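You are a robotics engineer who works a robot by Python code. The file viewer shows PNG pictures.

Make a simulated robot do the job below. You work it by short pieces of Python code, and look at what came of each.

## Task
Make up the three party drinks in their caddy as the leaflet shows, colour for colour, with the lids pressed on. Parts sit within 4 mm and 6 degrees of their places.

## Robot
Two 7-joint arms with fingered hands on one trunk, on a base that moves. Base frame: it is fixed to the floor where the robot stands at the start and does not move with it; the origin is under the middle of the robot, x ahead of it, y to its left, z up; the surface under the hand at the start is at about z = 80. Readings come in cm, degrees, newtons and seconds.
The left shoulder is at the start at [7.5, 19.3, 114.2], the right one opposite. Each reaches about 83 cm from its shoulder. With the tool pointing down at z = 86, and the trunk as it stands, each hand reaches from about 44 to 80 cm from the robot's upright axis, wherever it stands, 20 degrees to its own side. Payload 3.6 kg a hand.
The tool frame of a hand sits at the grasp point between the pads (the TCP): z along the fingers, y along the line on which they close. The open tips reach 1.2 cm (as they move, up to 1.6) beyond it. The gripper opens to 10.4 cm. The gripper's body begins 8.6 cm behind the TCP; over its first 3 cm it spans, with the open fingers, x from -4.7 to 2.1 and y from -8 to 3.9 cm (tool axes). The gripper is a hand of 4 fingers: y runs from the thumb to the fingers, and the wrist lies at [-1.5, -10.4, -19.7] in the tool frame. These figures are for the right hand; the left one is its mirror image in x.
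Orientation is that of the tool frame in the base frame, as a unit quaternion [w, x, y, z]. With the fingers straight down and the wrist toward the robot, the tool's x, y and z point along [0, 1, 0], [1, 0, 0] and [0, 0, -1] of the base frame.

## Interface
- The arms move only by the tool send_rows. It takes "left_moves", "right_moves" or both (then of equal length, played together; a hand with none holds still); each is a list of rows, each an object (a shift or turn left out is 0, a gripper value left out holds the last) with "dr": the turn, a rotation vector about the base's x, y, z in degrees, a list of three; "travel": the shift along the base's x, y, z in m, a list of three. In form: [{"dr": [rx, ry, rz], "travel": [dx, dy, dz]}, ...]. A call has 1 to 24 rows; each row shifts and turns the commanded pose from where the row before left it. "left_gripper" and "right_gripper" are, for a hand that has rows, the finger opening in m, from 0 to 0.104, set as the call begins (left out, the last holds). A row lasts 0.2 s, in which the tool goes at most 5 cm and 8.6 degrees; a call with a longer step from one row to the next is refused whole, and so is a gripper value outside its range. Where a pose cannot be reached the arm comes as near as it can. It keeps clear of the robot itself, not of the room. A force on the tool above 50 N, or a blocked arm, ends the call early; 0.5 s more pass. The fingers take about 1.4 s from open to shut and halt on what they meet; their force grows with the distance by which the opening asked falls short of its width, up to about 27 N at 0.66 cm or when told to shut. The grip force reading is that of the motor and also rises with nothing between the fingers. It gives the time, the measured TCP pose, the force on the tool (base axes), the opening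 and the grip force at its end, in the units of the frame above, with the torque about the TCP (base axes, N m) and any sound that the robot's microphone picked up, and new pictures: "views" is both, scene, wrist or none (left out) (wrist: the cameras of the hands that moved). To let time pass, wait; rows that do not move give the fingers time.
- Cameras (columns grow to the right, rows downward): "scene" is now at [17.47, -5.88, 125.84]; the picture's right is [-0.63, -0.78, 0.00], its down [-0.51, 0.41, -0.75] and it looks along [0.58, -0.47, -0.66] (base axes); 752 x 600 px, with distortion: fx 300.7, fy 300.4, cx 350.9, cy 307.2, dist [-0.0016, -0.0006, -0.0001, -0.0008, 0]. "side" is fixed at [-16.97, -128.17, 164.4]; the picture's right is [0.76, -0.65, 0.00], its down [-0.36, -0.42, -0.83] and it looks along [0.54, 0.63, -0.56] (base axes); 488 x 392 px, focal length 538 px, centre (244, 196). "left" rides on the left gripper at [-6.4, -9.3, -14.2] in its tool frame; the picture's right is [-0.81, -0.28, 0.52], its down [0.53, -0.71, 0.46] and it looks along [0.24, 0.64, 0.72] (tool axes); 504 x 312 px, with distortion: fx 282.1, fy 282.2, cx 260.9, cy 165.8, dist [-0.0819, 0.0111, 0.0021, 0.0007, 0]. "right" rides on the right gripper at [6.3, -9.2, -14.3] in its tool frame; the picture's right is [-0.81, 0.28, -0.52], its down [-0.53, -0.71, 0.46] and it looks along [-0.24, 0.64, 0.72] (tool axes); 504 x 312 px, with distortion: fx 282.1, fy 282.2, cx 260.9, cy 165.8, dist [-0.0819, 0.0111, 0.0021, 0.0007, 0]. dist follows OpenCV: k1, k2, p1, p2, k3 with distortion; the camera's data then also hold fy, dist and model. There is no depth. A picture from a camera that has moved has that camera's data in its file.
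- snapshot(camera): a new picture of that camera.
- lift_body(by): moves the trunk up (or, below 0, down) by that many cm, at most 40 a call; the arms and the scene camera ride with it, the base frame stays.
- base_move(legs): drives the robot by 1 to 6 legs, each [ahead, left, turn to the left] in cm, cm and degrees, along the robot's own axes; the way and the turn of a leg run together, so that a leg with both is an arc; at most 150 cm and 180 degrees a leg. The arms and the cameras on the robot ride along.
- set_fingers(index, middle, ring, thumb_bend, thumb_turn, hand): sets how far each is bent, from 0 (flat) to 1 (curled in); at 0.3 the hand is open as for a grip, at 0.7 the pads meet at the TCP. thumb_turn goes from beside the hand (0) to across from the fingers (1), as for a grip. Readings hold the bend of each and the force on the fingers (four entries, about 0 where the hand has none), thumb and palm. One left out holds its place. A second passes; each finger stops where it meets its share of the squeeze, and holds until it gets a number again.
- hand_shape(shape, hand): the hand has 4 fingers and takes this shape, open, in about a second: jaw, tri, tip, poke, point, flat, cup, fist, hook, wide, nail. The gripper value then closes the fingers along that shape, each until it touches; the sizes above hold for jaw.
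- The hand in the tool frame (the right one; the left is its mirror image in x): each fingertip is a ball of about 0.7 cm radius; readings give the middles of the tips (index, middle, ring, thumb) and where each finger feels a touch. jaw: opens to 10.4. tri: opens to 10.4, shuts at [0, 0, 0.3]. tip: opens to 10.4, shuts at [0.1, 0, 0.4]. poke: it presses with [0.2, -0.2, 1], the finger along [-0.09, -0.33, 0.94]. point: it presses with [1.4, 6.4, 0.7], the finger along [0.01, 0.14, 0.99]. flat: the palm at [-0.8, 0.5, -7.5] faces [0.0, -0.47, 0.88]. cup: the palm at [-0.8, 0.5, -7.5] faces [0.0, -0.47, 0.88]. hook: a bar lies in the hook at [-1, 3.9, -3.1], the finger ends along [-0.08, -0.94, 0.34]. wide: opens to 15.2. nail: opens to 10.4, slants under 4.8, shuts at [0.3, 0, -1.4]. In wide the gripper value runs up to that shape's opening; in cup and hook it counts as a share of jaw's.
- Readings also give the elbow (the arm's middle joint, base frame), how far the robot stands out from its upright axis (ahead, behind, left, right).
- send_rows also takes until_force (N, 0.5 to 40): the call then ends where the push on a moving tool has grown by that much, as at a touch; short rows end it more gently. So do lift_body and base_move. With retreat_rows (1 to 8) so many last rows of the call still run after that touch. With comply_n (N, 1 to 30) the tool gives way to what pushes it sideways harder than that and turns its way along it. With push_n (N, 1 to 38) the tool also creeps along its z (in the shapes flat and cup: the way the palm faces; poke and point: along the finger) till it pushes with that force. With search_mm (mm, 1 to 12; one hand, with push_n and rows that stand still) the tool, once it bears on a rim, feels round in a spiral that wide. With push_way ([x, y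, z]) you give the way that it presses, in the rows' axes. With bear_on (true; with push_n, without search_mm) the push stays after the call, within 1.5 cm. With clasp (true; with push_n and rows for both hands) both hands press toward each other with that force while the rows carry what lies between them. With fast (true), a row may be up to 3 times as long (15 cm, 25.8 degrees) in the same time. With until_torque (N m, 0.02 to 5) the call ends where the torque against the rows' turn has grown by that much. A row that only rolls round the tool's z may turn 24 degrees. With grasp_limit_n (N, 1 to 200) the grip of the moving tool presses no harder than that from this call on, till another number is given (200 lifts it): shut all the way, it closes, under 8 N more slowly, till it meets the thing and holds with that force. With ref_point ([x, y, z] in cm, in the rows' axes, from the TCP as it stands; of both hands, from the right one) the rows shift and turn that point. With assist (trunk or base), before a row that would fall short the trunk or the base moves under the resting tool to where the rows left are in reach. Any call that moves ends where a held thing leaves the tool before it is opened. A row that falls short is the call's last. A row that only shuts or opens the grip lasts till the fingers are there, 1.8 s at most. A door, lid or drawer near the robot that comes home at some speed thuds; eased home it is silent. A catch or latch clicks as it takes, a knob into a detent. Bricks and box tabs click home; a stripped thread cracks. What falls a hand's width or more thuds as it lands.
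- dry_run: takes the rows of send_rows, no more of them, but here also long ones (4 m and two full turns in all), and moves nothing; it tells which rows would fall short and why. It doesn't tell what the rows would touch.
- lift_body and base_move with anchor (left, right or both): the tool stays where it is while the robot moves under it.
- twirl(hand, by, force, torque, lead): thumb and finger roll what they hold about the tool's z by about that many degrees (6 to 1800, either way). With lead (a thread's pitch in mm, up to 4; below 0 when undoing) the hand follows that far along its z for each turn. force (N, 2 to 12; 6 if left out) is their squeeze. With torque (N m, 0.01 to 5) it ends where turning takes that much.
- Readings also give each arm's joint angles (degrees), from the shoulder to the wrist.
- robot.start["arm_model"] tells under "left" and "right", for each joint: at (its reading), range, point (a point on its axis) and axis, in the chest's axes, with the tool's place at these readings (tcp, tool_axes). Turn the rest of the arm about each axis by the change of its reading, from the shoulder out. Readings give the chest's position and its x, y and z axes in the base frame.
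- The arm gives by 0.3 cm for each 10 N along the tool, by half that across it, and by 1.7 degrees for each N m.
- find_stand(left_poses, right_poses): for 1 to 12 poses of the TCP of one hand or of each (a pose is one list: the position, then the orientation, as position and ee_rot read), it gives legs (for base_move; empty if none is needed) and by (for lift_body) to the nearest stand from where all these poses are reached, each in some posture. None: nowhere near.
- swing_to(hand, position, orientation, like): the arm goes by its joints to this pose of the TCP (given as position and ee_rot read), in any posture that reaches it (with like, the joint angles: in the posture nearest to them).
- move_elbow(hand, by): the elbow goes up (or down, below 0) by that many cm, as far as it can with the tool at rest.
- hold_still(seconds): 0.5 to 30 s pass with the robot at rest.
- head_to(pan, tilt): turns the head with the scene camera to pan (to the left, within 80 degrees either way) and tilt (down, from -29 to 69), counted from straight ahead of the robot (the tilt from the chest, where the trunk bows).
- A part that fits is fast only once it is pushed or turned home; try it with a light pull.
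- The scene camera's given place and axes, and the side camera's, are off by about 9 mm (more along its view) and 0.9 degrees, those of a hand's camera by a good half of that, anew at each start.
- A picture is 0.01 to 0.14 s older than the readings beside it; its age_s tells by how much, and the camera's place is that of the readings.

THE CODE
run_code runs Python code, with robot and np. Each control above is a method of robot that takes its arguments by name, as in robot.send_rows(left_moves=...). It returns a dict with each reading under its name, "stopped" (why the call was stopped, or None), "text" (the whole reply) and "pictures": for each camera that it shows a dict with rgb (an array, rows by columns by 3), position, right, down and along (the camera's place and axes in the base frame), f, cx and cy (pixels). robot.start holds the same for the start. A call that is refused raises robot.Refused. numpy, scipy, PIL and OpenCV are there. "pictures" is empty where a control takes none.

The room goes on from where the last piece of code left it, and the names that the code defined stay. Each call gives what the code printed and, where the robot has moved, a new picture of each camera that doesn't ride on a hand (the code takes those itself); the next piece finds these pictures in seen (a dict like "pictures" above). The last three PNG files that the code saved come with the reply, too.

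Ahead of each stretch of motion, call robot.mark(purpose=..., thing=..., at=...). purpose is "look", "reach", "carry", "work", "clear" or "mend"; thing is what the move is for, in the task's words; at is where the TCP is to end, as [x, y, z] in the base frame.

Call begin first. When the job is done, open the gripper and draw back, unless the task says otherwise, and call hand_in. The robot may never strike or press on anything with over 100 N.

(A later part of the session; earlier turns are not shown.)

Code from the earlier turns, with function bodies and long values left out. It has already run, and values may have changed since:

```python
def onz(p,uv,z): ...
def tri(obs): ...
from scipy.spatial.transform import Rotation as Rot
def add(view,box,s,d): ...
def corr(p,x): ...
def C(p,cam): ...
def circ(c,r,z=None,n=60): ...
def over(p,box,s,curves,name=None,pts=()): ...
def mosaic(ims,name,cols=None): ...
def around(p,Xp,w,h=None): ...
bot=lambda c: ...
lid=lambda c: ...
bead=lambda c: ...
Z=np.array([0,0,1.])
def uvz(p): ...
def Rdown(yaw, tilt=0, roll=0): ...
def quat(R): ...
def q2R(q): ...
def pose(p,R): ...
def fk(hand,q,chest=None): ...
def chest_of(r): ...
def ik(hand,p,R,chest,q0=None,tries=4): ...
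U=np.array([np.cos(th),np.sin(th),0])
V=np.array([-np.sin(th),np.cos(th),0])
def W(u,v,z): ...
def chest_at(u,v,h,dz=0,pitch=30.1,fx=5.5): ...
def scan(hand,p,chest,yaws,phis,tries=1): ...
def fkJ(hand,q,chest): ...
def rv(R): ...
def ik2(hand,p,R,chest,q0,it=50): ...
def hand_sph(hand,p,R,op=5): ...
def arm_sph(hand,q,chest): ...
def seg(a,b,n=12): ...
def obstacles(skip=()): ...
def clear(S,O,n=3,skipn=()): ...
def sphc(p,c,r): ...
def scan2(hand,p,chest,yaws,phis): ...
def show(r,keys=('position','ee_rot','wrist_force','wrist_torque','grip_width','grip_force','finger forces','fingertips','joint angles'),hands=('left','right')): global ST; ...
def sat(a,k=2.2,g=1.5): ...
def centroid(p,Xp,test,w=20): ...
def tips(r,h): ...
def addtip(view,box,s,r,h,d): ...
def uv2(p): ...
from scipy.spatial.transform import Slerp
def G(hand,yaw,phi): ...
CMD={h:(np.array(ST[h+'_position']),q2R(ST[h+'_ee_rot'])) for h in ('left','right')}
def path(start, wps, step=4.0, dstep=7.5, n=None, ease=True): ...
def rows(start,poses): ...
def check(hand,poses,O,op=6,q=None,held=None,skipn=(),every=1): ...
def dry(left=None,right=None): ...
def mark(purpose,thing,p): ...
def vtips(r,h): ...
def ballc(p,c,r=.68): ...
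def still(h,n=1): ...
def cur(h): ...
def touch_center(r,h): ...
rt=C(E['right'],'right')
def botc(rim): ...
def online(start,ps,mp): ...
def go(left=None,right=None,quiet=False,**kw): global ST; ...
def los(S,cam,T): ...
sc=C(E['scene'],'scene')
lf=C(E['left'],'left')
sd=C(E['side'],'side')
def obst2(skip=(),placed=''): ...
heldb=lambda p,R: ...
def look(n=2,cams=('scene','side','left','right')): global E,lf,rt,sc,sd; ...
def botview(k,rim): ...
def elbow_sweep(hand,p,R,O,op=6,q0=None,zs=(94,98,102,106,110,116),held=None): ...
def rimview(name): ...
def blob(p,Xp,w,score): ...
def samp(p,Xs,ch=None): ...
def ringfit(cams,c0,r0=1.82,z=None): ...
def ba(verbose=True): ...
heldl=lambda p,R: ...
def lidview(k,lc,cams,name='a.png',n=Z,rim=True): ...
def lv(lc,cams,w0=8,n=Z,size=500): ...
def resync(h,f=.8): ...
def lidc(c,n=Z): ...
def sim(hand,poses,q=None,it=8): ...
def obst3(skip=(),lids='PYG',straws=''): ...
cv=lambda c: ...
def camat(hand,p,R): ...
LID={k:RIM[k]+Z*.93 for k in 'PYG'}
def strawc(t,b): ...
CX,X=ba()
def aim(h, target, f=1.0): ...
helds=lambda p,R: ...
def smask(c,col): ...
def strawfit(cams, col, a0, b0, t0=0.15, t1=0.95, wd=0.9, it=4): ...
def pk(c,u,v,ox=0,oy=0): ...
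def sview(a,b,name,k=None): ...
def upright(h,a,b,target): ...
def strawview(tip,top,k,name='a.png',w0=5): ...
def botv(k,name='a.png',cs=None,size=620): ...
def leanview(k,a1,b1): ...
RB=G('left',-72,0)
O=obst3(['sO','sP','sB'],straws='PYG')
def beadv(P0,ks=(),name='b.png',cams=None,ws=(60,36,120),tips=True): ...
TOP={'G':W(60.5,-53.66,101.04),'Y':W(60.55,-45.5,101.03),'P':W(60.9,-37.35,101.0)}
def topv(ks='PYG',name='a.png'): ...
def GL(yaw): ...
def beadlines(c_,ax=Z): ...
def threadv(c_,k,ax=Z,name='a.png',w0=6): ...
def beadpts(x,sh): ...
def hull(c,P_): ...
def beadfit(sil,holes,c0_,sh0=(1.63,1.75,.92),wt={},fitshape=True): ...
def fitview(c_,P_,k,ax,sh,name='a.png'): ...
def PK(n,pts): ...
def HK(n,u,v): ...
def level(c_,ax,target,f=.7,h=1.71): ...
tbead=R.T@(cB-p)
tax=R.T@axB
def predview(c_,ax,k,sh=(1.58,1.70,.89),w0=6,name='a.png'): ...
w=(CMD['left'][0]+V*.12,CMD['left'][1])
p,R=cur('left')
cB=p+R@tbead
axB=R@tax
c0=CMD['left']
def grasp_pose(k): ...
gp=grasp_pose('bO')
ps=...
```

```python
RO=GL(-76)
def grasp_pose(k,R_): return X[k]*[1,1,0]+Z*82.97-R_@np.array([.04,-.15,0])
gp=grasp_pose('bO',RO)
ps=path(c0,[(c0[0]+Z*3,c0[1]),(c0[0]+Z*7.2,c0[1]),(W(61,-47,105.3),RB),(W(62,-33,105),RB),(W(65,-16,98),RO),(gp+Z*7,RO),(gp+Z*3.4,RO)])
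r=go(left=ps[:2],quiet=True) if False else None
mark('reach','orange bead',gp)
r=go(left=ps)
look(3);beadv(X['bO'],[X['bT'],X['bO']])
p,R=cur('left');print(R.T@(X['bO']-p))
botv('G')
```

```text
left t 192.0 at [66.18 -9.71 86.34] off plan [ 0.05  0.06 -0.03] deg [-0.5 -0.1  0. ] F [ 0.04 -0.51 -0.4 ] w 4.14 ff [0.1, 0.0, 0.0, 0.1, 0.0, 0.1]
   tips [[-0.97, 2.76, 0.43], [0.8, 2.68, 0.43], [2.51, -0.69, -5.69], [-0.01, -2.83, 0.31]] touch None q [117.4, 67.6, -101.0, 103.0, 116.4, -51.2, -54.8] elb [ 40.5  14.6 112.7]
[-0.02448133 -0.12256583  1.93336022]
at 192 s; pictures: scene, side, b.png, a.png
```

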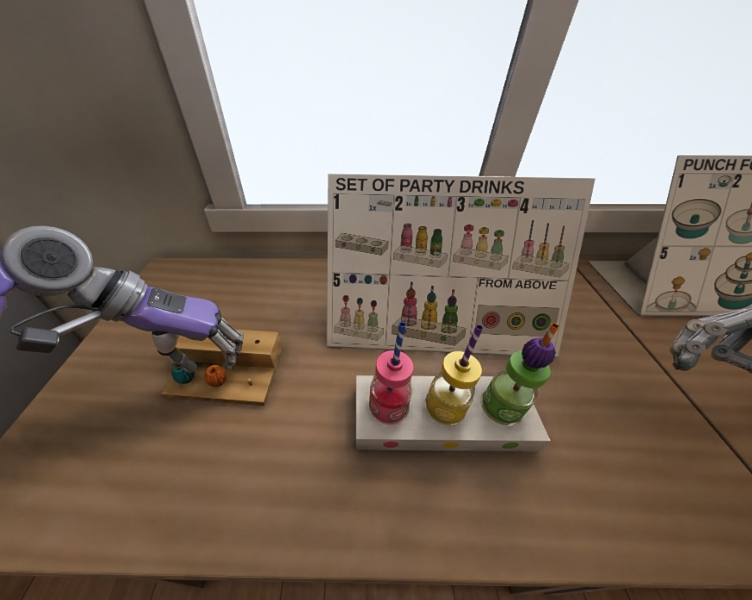

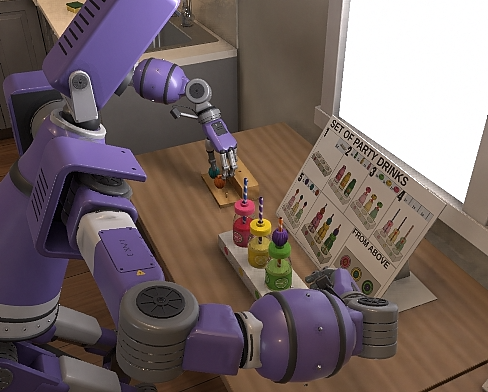

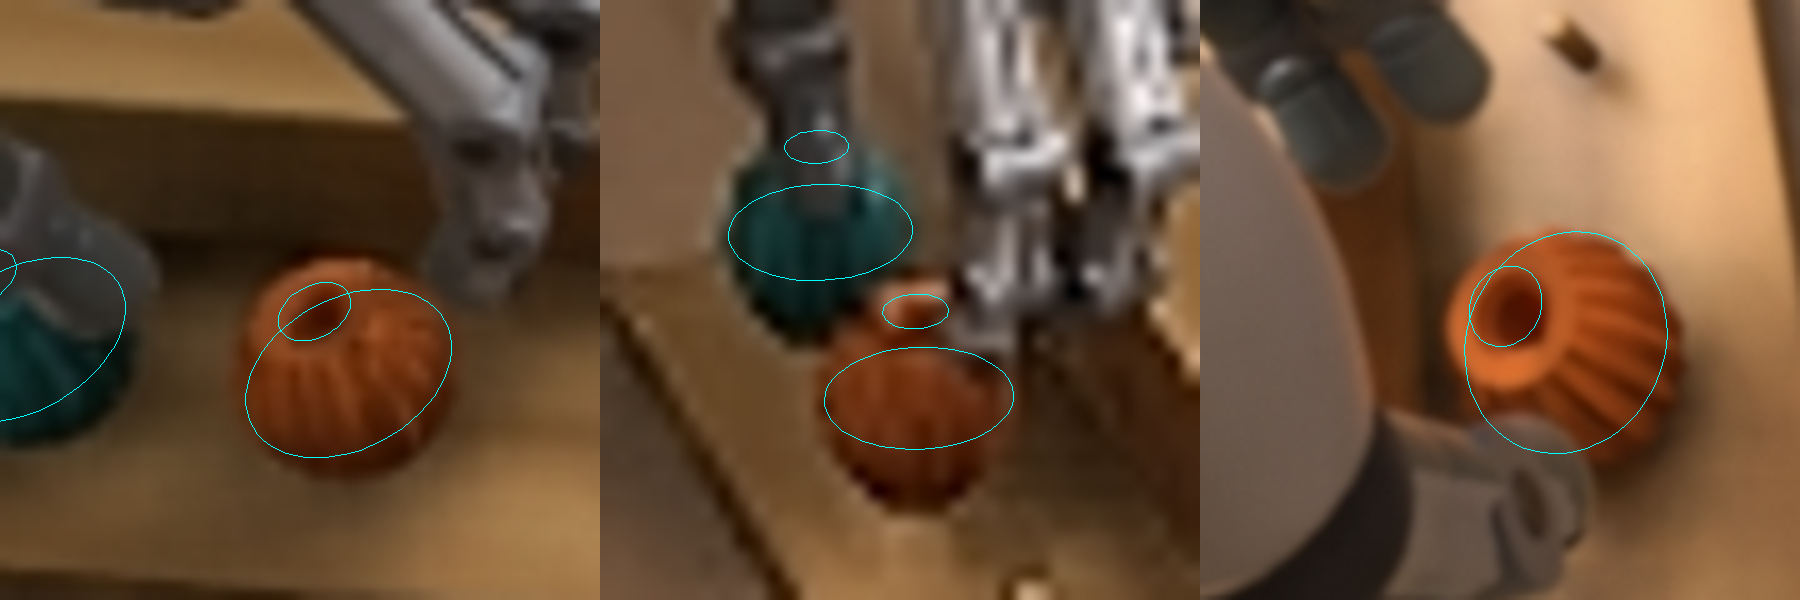

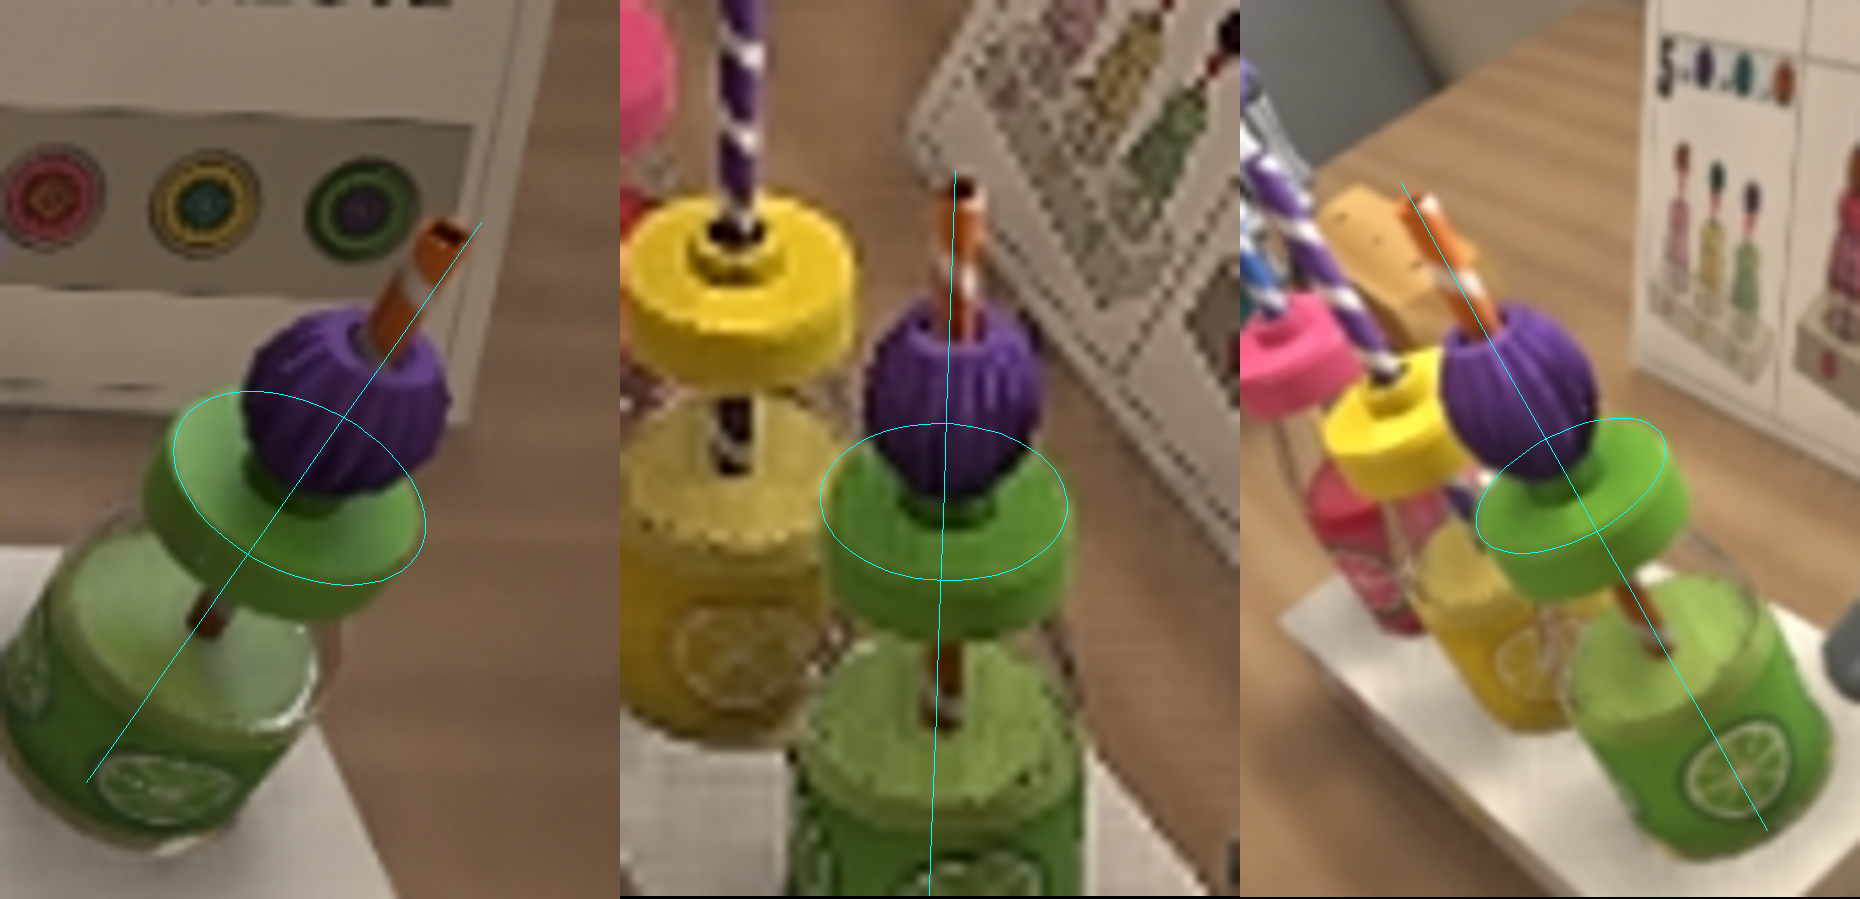

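```python
t=aim('left',gp-U*.06,.5)
mark('reach','orange bead',gp)
r=go(left=[(t+Z*z,RO) for z in (2.6,1.8,1.1,.5,.15,0)],left_gripper=.038,until_force=2)
p,R=cur('left');e=R.T@(X['bO']-Z*1.72-p);print(e)
if not r['stopped'] and abs(e[0])<.3 and max(r['left_finger forces'])<.8:
    r=go(left=still('left',3),left_gripper=0.0,grasp_limit_n=5)
look(2);beadv(X['bO']-Z,[X['bT'],X['bO']])
```

```text
left t 193.9 at [66.2  -9.88 82.98] off plan [ 0.15 -0.09 -0.  ] deg [-0.2 -0.1  0. ] F [ 0.3  -1.47  1.1 ] w 3.93 ff [0.0, 0.0, 0.0, 0.1, 0.1, 0.0]
   tips [[-0.9, 2.63, 0.43], [0.87, 2.63, 0.35], [2.54, -0.69, -5.47], [-0.04, -2.74, 0.31]] touch None q [112.8, 66.4, -101.3, 101.4, 115.5, -47.5, -57.4] elb [ 41.1  14.5 111.5]
[ 0.00455467 -0.27903767  0.29322673]
left t 195.4 at [66.19 -9.88 83.01] off plan [ 0.14 -0.09  0.03] deg [-0.2 -0.1  0. ] F [-0.25  0.03  0.29] w 2.7 ff [1.2, 2.2, 0.0, 0.0, 3.2, 0.0]
   tips [[-0.85, 1.82, 0.42], [0.76, 1.83, 0.36], [2.45, -0.64, -6.04], [0.02, -2.31, 0.34]] touch [[-0.49, 1.45, 0.21], [0.51, 1.35, 0.26], None, [-0.03, -1.7, 0.21]] q [112.8, 66.4, -101.3, 101.4, 115.5, -47.5, -57.3] elb [ 41.1  14.5 111.5]
at 195 s; pictures: scene, side, b.png
```

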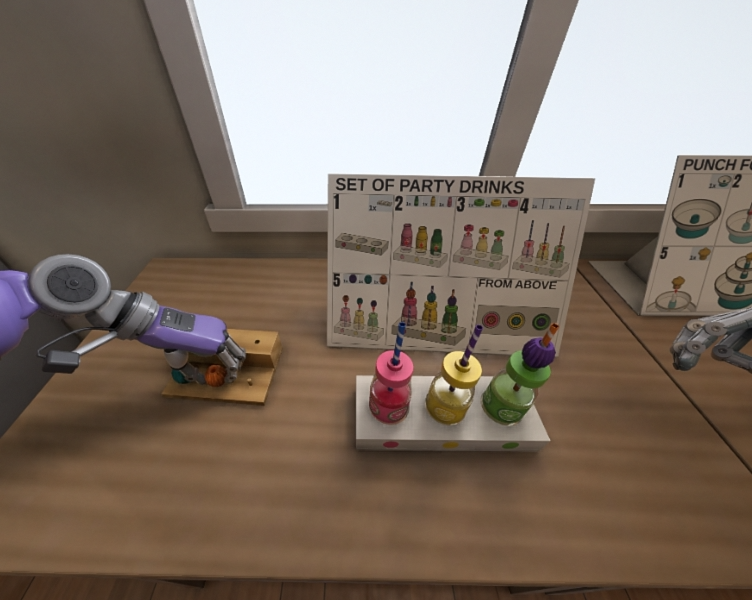

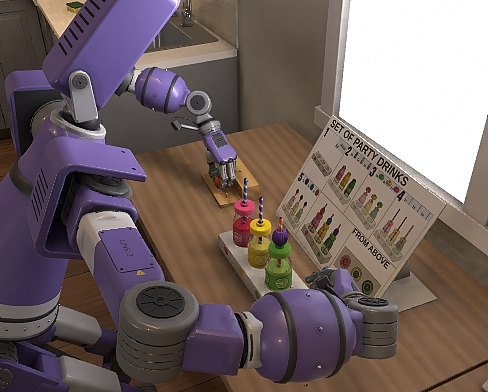

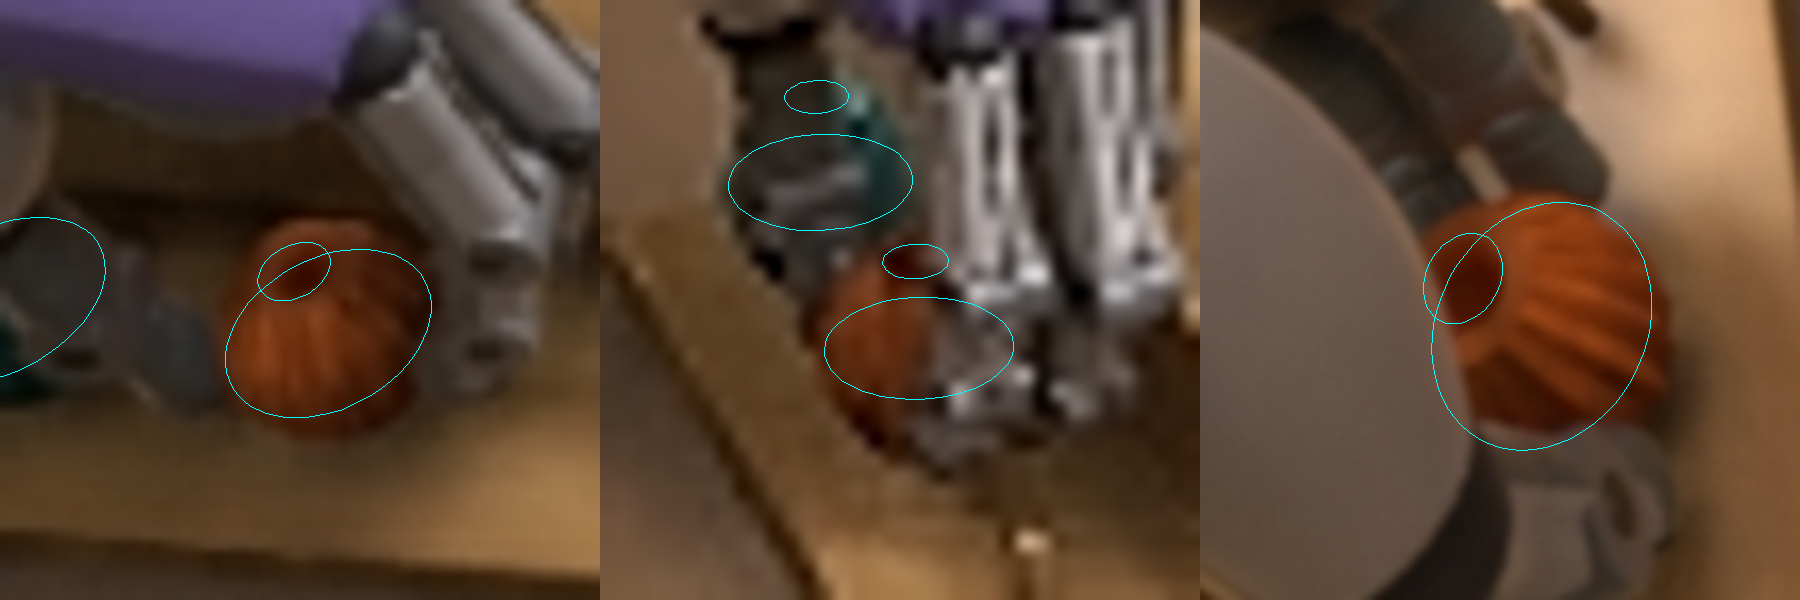

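```python
c0=CMD['left'];tbead=np.array([-.15,-.25,.22]);tax=np.array([0,0,-1.])
hvP=TOP['P']+Z*(.8+1.71)-RB@tbead
ps=path(c0,[(c0[0]+Z*4,c0[1]),(W(64.3,-16,97),RB),(hvP+Z*1.5+V*7+U*.5,RB),(hvP,RB)])
mark('carry','orange bead',hvP)
r=go(left=ps)
p,R=cur('left');cB=p+R@tbead;axB=R@tax;print(uv2(cB-axB*1.71),uv2(TOP['P']))
look(3);predview(cB,axB,'P')
```

```text
left t 198.4 at [ 61.27 -37.46 103.84] off plan [0.15 0.06 0.11] deg [-0.1 -0.1  0. ] F [0.19 0.05 0.  ] w 2.53 ff [1.8, 3.4, 0.0, 0.0, 4.4, 0.0]
   tips [[-0.77, 1.83, 0.37], [0.7, 1.84, 0.39], [2.48, -0.49, -6.39], [0.02, -2.31, 0.34]] touch [[-0.54, 1.43, 0.2], [0.48, 1.3, 0.34], None, [-0.03, -1.67, 0.14]] q [140.9, 31.8, -94.9, 115.4, 100.7, -51.6, 12.6] elb [ 52.6   1.4 123.3]
[ 61.05 -37.27 101.91] [ 60.9  -37.33 101.  ]
at 198 s; pictures: scene, side, a.png
```

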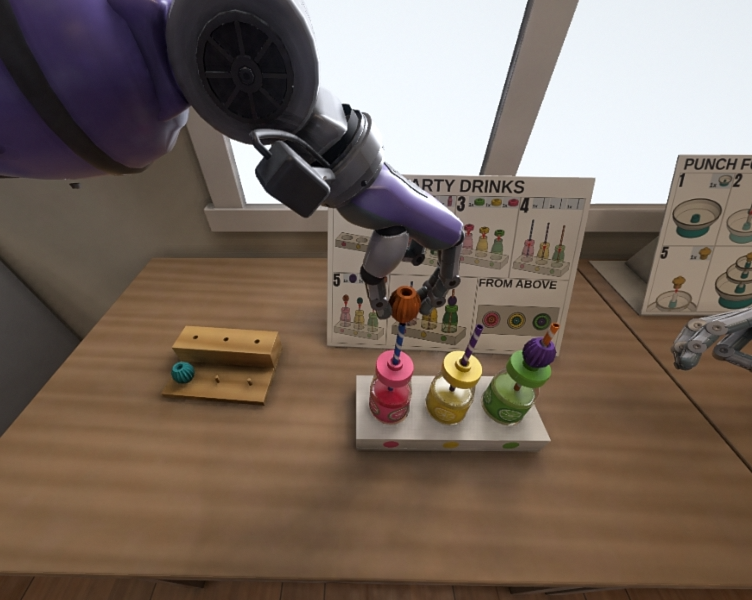

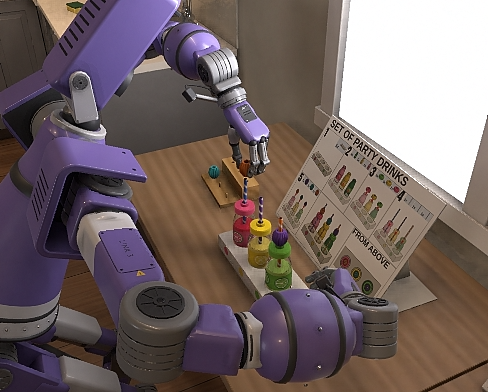

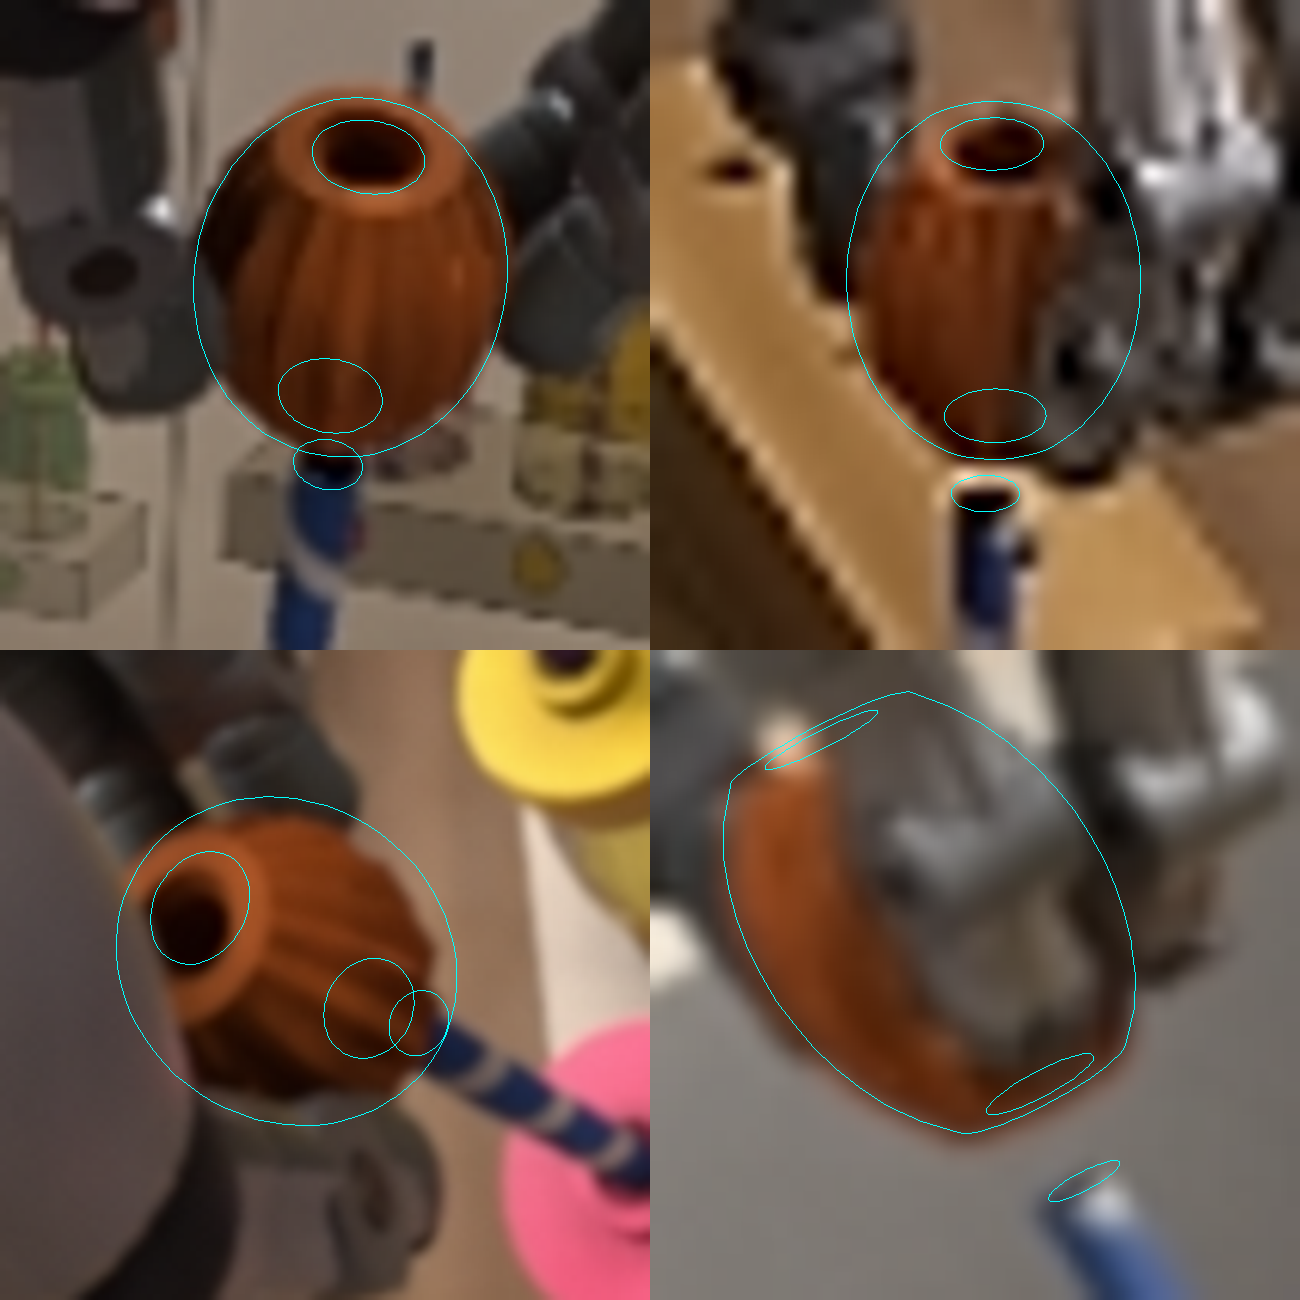

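```python
d=TOP['P']+Z*.35-(cB-axB*1.71)
w=(CMD['left'][0]+d*np.array([.6,.6,1]),CMD['left'][1])
mark('carry','orange bead',w[0]-Z*2.6)
r=go(left=[w],quiet=True)
p,R=cur('left');cB=p+R@tbead;axB=R@tax;e=(TOP['P']-(cB-axB*1.71))*[1,1,0];print(uv2(cB-axB*1.71),uv2(e))
if np.linalg.norm(e)<.25:
    w=(CMD['left'][0]+e*.8,CMD['left'][1]);dn=-Z+(LID['P']-TOP['P'])*[1,1,0]/6.5*.6
    r=go(left=[(w[0]+dn*z,w[1]) for z in (.1,.35,.6,.9,1.3,1.7,2.15,2.6)],until_force=1.5)
p,R=cur('left');cB=p+R@tbead;axB=R@tax;print(uv2(cB-axB*1.71),uv2(TOP['P']))
look(3);predview(cB,axB,'P',w0=7.5)
```

```text
left t 199.0 at [ 60.99 -37.47 103.26] off plan [-0.04  0.08  0.09] deg [-0.2 -0.1  0. ] F [-0.33 -0.3   0.3 ] w 2.53 ff [1.8, 3.5, 0.0, 0.0, 4.2, 0.1]
[ 60.78 -37.29 101.33] [ 0.12 -0.04 -0.  ]
left t 200.3 at [ 61.15 -37.65 102.79] off plan [ 0.08 -0.09  2.22] deg [-0.2 -0.1  0. ] F [0.33 0.3  0.1 ] w 2.57 ff [1.8, 3.0, 0.0, 0.1, 4.1, 0.1]
   tips [[-0.77, 1.83, 0.37], [1.0, 1.8, 0.36], [2.48, -0.49, -6.39], [0.12, -2.15, 0.3]] touch [[-0.56, 1.32, 0.2], [0.63, 1.38, 0.23], None, [0.1, -1.64, 0.18]] q [139.9, 31.8, -95.5, 116.3, 98.8, -50.8, 13.6] elb [ 52.7   1.1 122.9]
   ["stopped in row 4 (left hand): the force on the tool changed by as much as was asked; the commanded pose now lies on the row's line, as far along as the tool got"]
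[ 60.94 -37.46 100.86] [ 60.9  -37.33 101.  ]
at 200 s; pictures: scene, side, a.png
```

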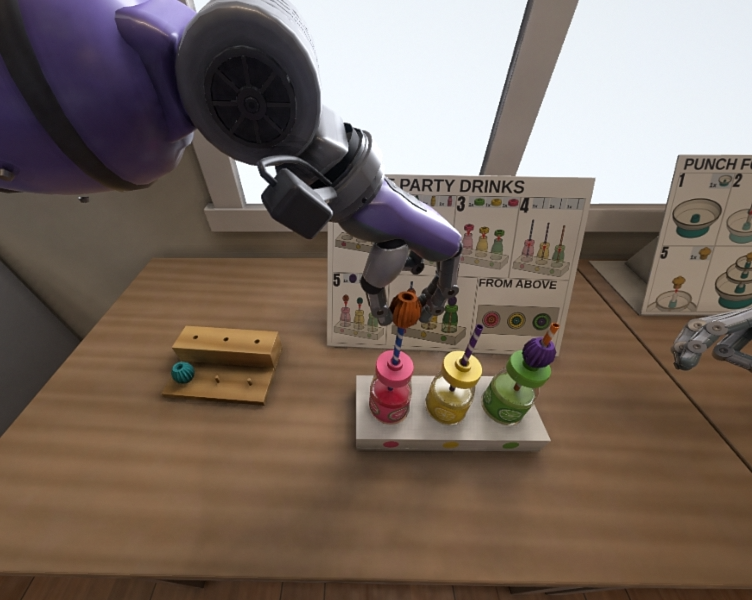

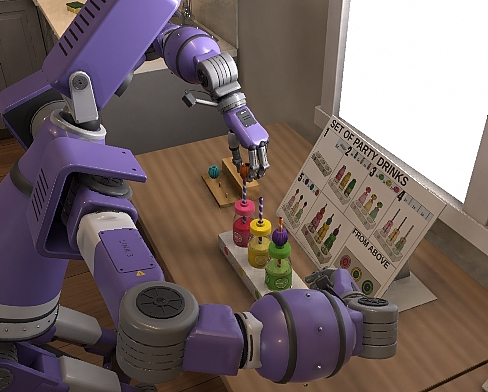

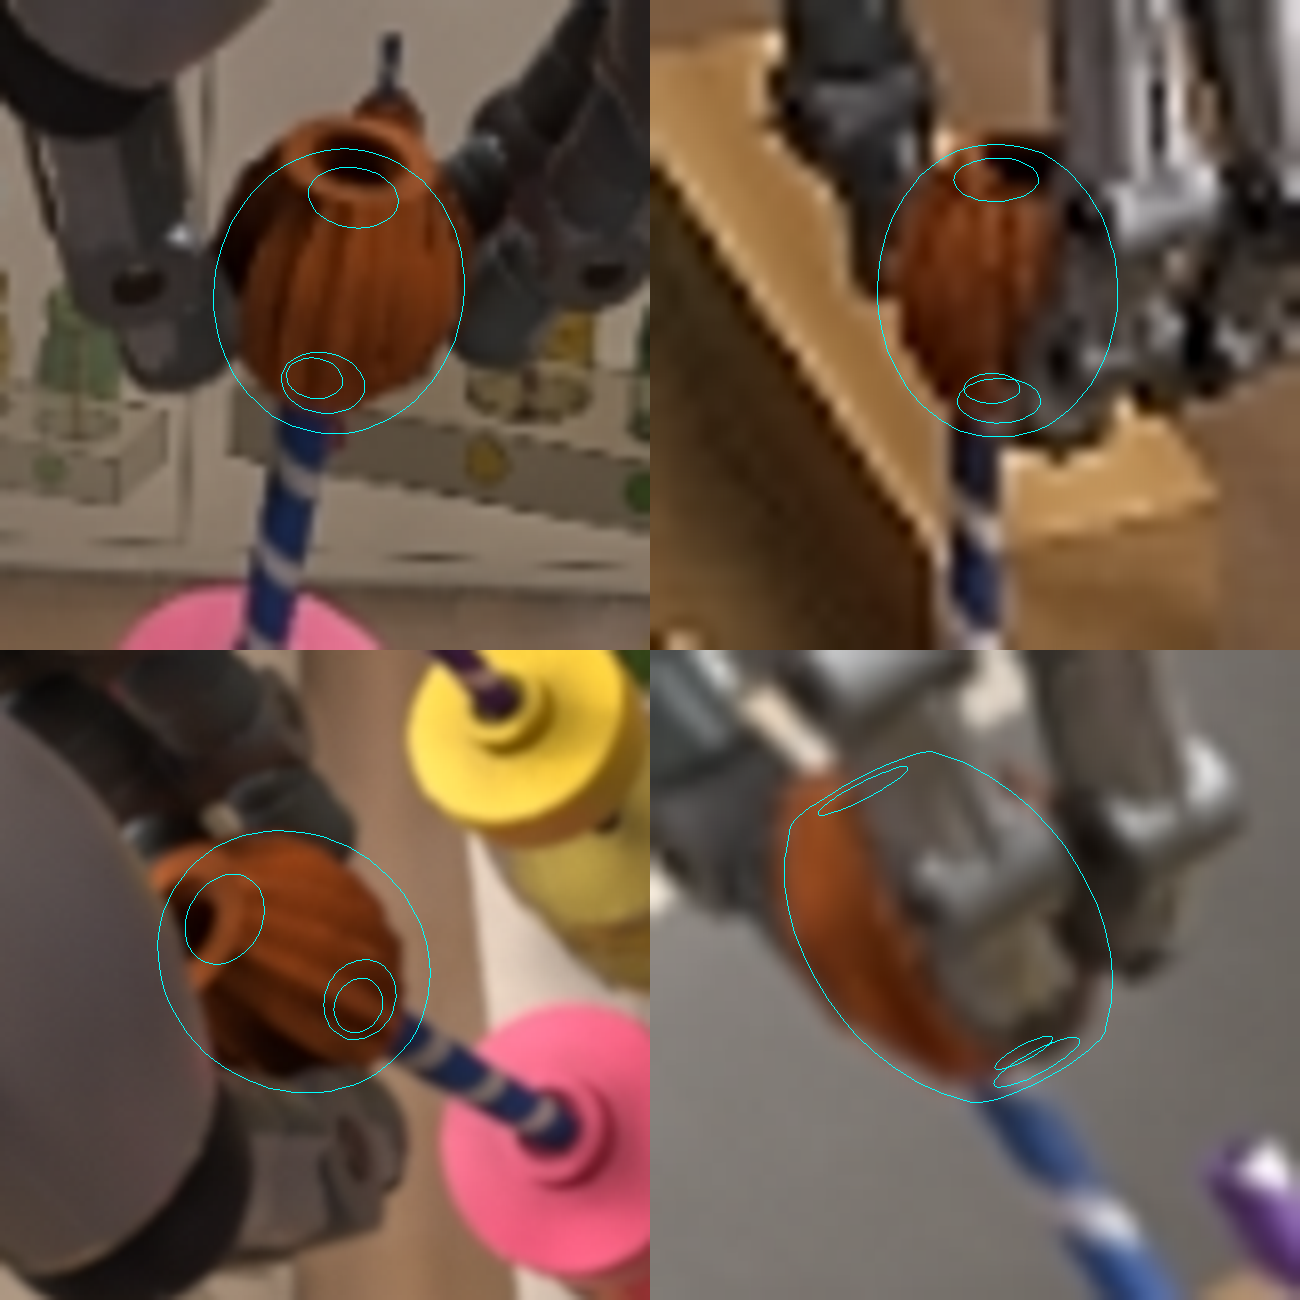

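```python
sil=[PK('sc',[(330,116),(290,130),(245,170),(222,225),(440,165),(465,230),(460,290),(430,355),(385,395),(345,412),(270,400),(243,365)]),
     PK('sd',[(905,210),(895,290),(905,345),(935,395),(1010,130)]),
     PK('lf',[(160,875),(215,843),(290,838),(350,865),(385,910),(402,960),(400,1005),(380,1050),(345,1065)]),
     PK('rt',[(785,785),(770,860),(785,950),(830,1020),(900,1070),(955,1085)])]
holes=[HK('sc',355,160),HK('sd',1015,168),HK('lf',185,920)]
c1,ax1,sh1,P1=beadfit(sil,holes,cB,sh0=(1.58,1.72,.9),wt={id(lf):.4})
a1,b1=strawfit([sc,sd,rt],'B',W(60.7,-37.3,101.0),W(60.7,-37.2,94.5),.12,.9,.8,4)
print(uv2(a1),uv2(b1))
TOP['P']=a1
fitview(c1,P1,'P',ax1,sh1)
```

```text
centre [ 61.07 -37.43 102.89] tilt deg [ 4.3 -1.5] shape [1.57 1.72 0.94] bottom [ 60.94 -37.38 101.18] res [-0.03 -0.03 -0.03  0.02 -0.03 -0.04  0.01  0.04  0.07  0.04 -0.03  0.04
  0.11  0.11  0.05 -0.01  0.16  0.05  0.06  0.04  0.03  0.05  0.06  0.05
  0.02  0.07 -0.01 -0.15 -0.31 -0.32 -0.22 -0.12  0.01  0.04  0.   -0.22
  0.03 -0.04]
n [(27, -0.0), (0, None), (40, -0.01)]
[ 60.62 -37.24 101.  ] [ 60.32 -37.07  94.5 ]
at 200 s; pictures: a.png
```

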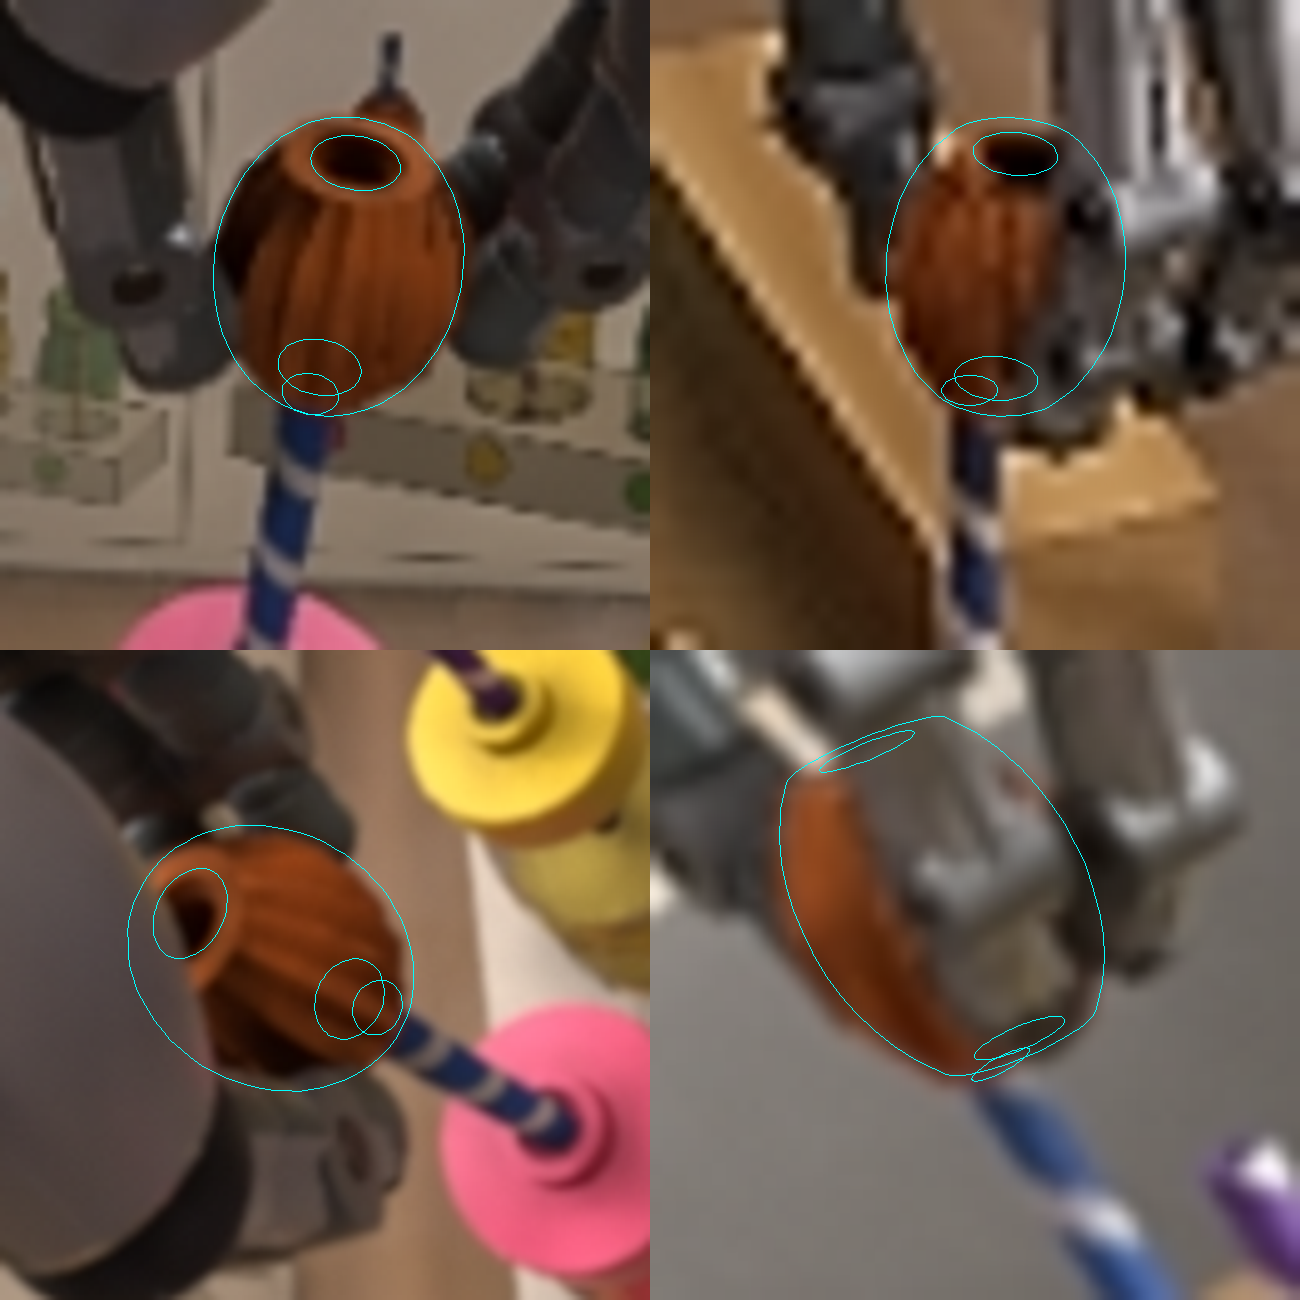

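```python
ax1=Z+U*np.radians(8.5)+V*np.radians(-1.5);ax1/=np.linalg.norm(ax1)
c1=W(61.02,-37.43,102.8)
p,R=cur('left');tbead=R.T@(c1-p);tax=R.T@ax1
w=level(c1,ax1,W(60.72,-37.28,101.75),f=1.0)
c0=CMD['left'];sl=Slerp([0,1],Rot.from_matrix([c0[1],w[1]]))
mark('mend','orange bead',w[0])
r=go(left=[(c0[0]+Z*.45,c0[1]),((c0[0]+w[0])/2+Z*.35,sl(.5).as_matrix()),w])
p,R=cur('left');cB=p+R@tbead;axB=R@tax;print(uv2(cB-axB*1.71))
look(4);predview(cB,axB,'P')
```

```text
left t 201.2 at [ 60.81 -37.44 103.52] off plan [-0.01 -0.01  0.04] deg [-0.4 -0.3  0. ] F [-0.12  0.07 -1.  ] w 2.53 ff [1.9, 3.1, 0.1, 0.0, 4.0, 0.0]
   tips [[-0.77, 1.83, 0.37], [1.0, 1.8, 0.36], [2.48, -0.49, -6.39], [0.01, -2.09, 0.24]] touch [[-0.48, 1.36, 0.21], [0.63, 1.46, 0.16], None, [0.12, -1.57, 0.2]] q [142.3, 34.0, -96.2, 123.8, 86.8, -48.0, 21.9] elb [ 51.8   2.1 123.9]
[ 60.68 -37.23 101.79]
at 201 s; pictures: scene, side, a.png
```

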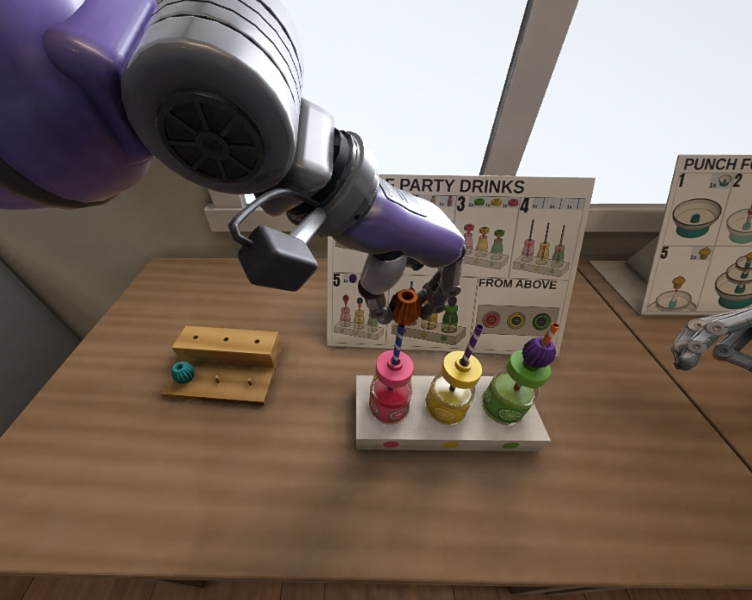

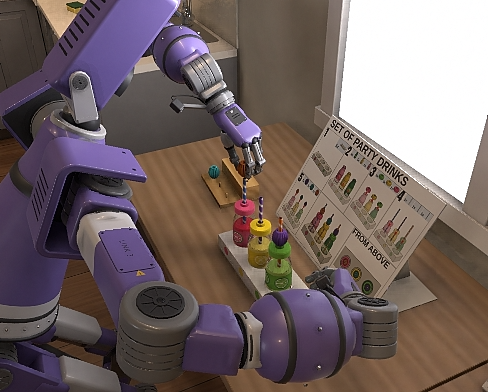

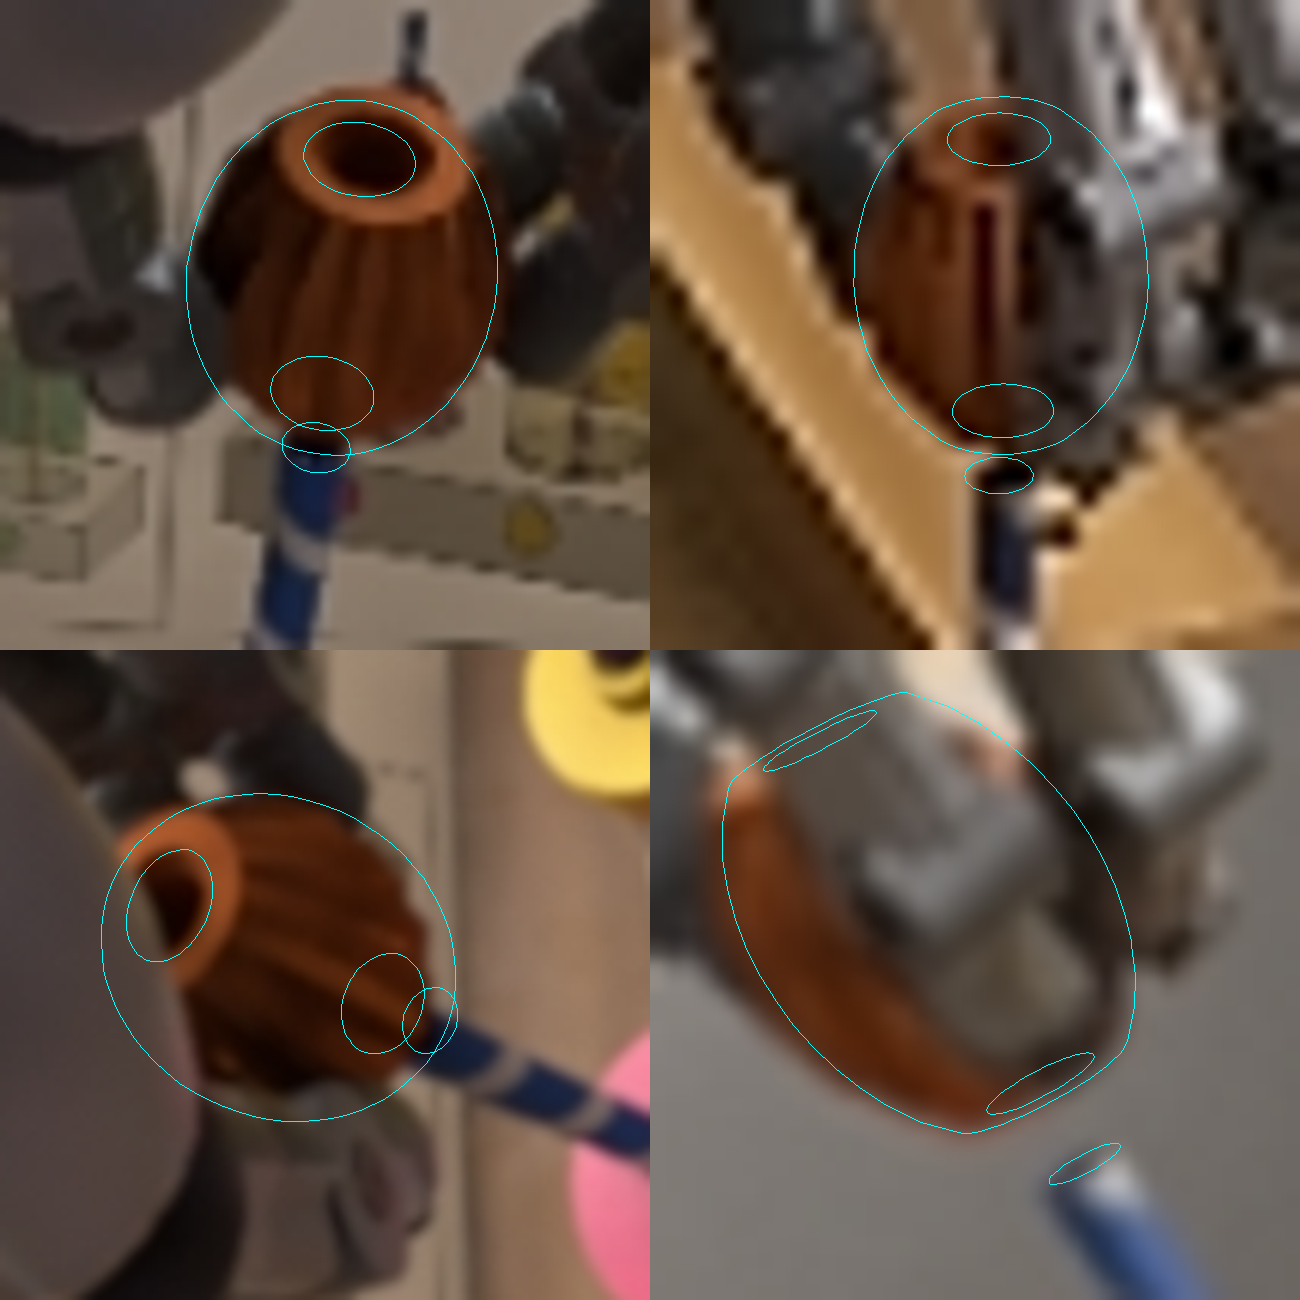

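```python
TOP['P']=W(60.65,-37.24,101.0)
p,R=cur('left');bt=TOP['P']+U*.08-V*.1+Z*.75;cB=bt+Z*1.71;axB=Z.copy();tbead=R.T@(cB-p);tax=R.T@axB
def berr(k):
    p,R=cur('left');c_=p+R@tbead;a_=R@tax;return TOP[k]-(c_-a_*1.71)
e=berr('P');w=(CMD['left'][0]+e+Z*.22+V*.05,CMD['left'][1])
mark('carry','orange bead',w[0])
r=go(left=[(w[0]+Z*.25,w[1]),w],quiet=True)
print(uv2(berr('P')))
p,R=cur('left');cB=p+R@tbead;axB=R@tax
look(4);predview(cB,axB,'P')
```

```text
left t 201.9 at [ 60.73 -37.32 103.04] off plan [-0.01 -0.03  0.09] deg [-0.3 -0.2  0. ] F [0.09 0.44 0.5 ] w 2.53 ff [1.9, 3.1, 0.0, 0.1, 4.0, 0.0]
[ 0.   -0.03 -0.27]
at 202 s; pictures: scene, side, a.png
```

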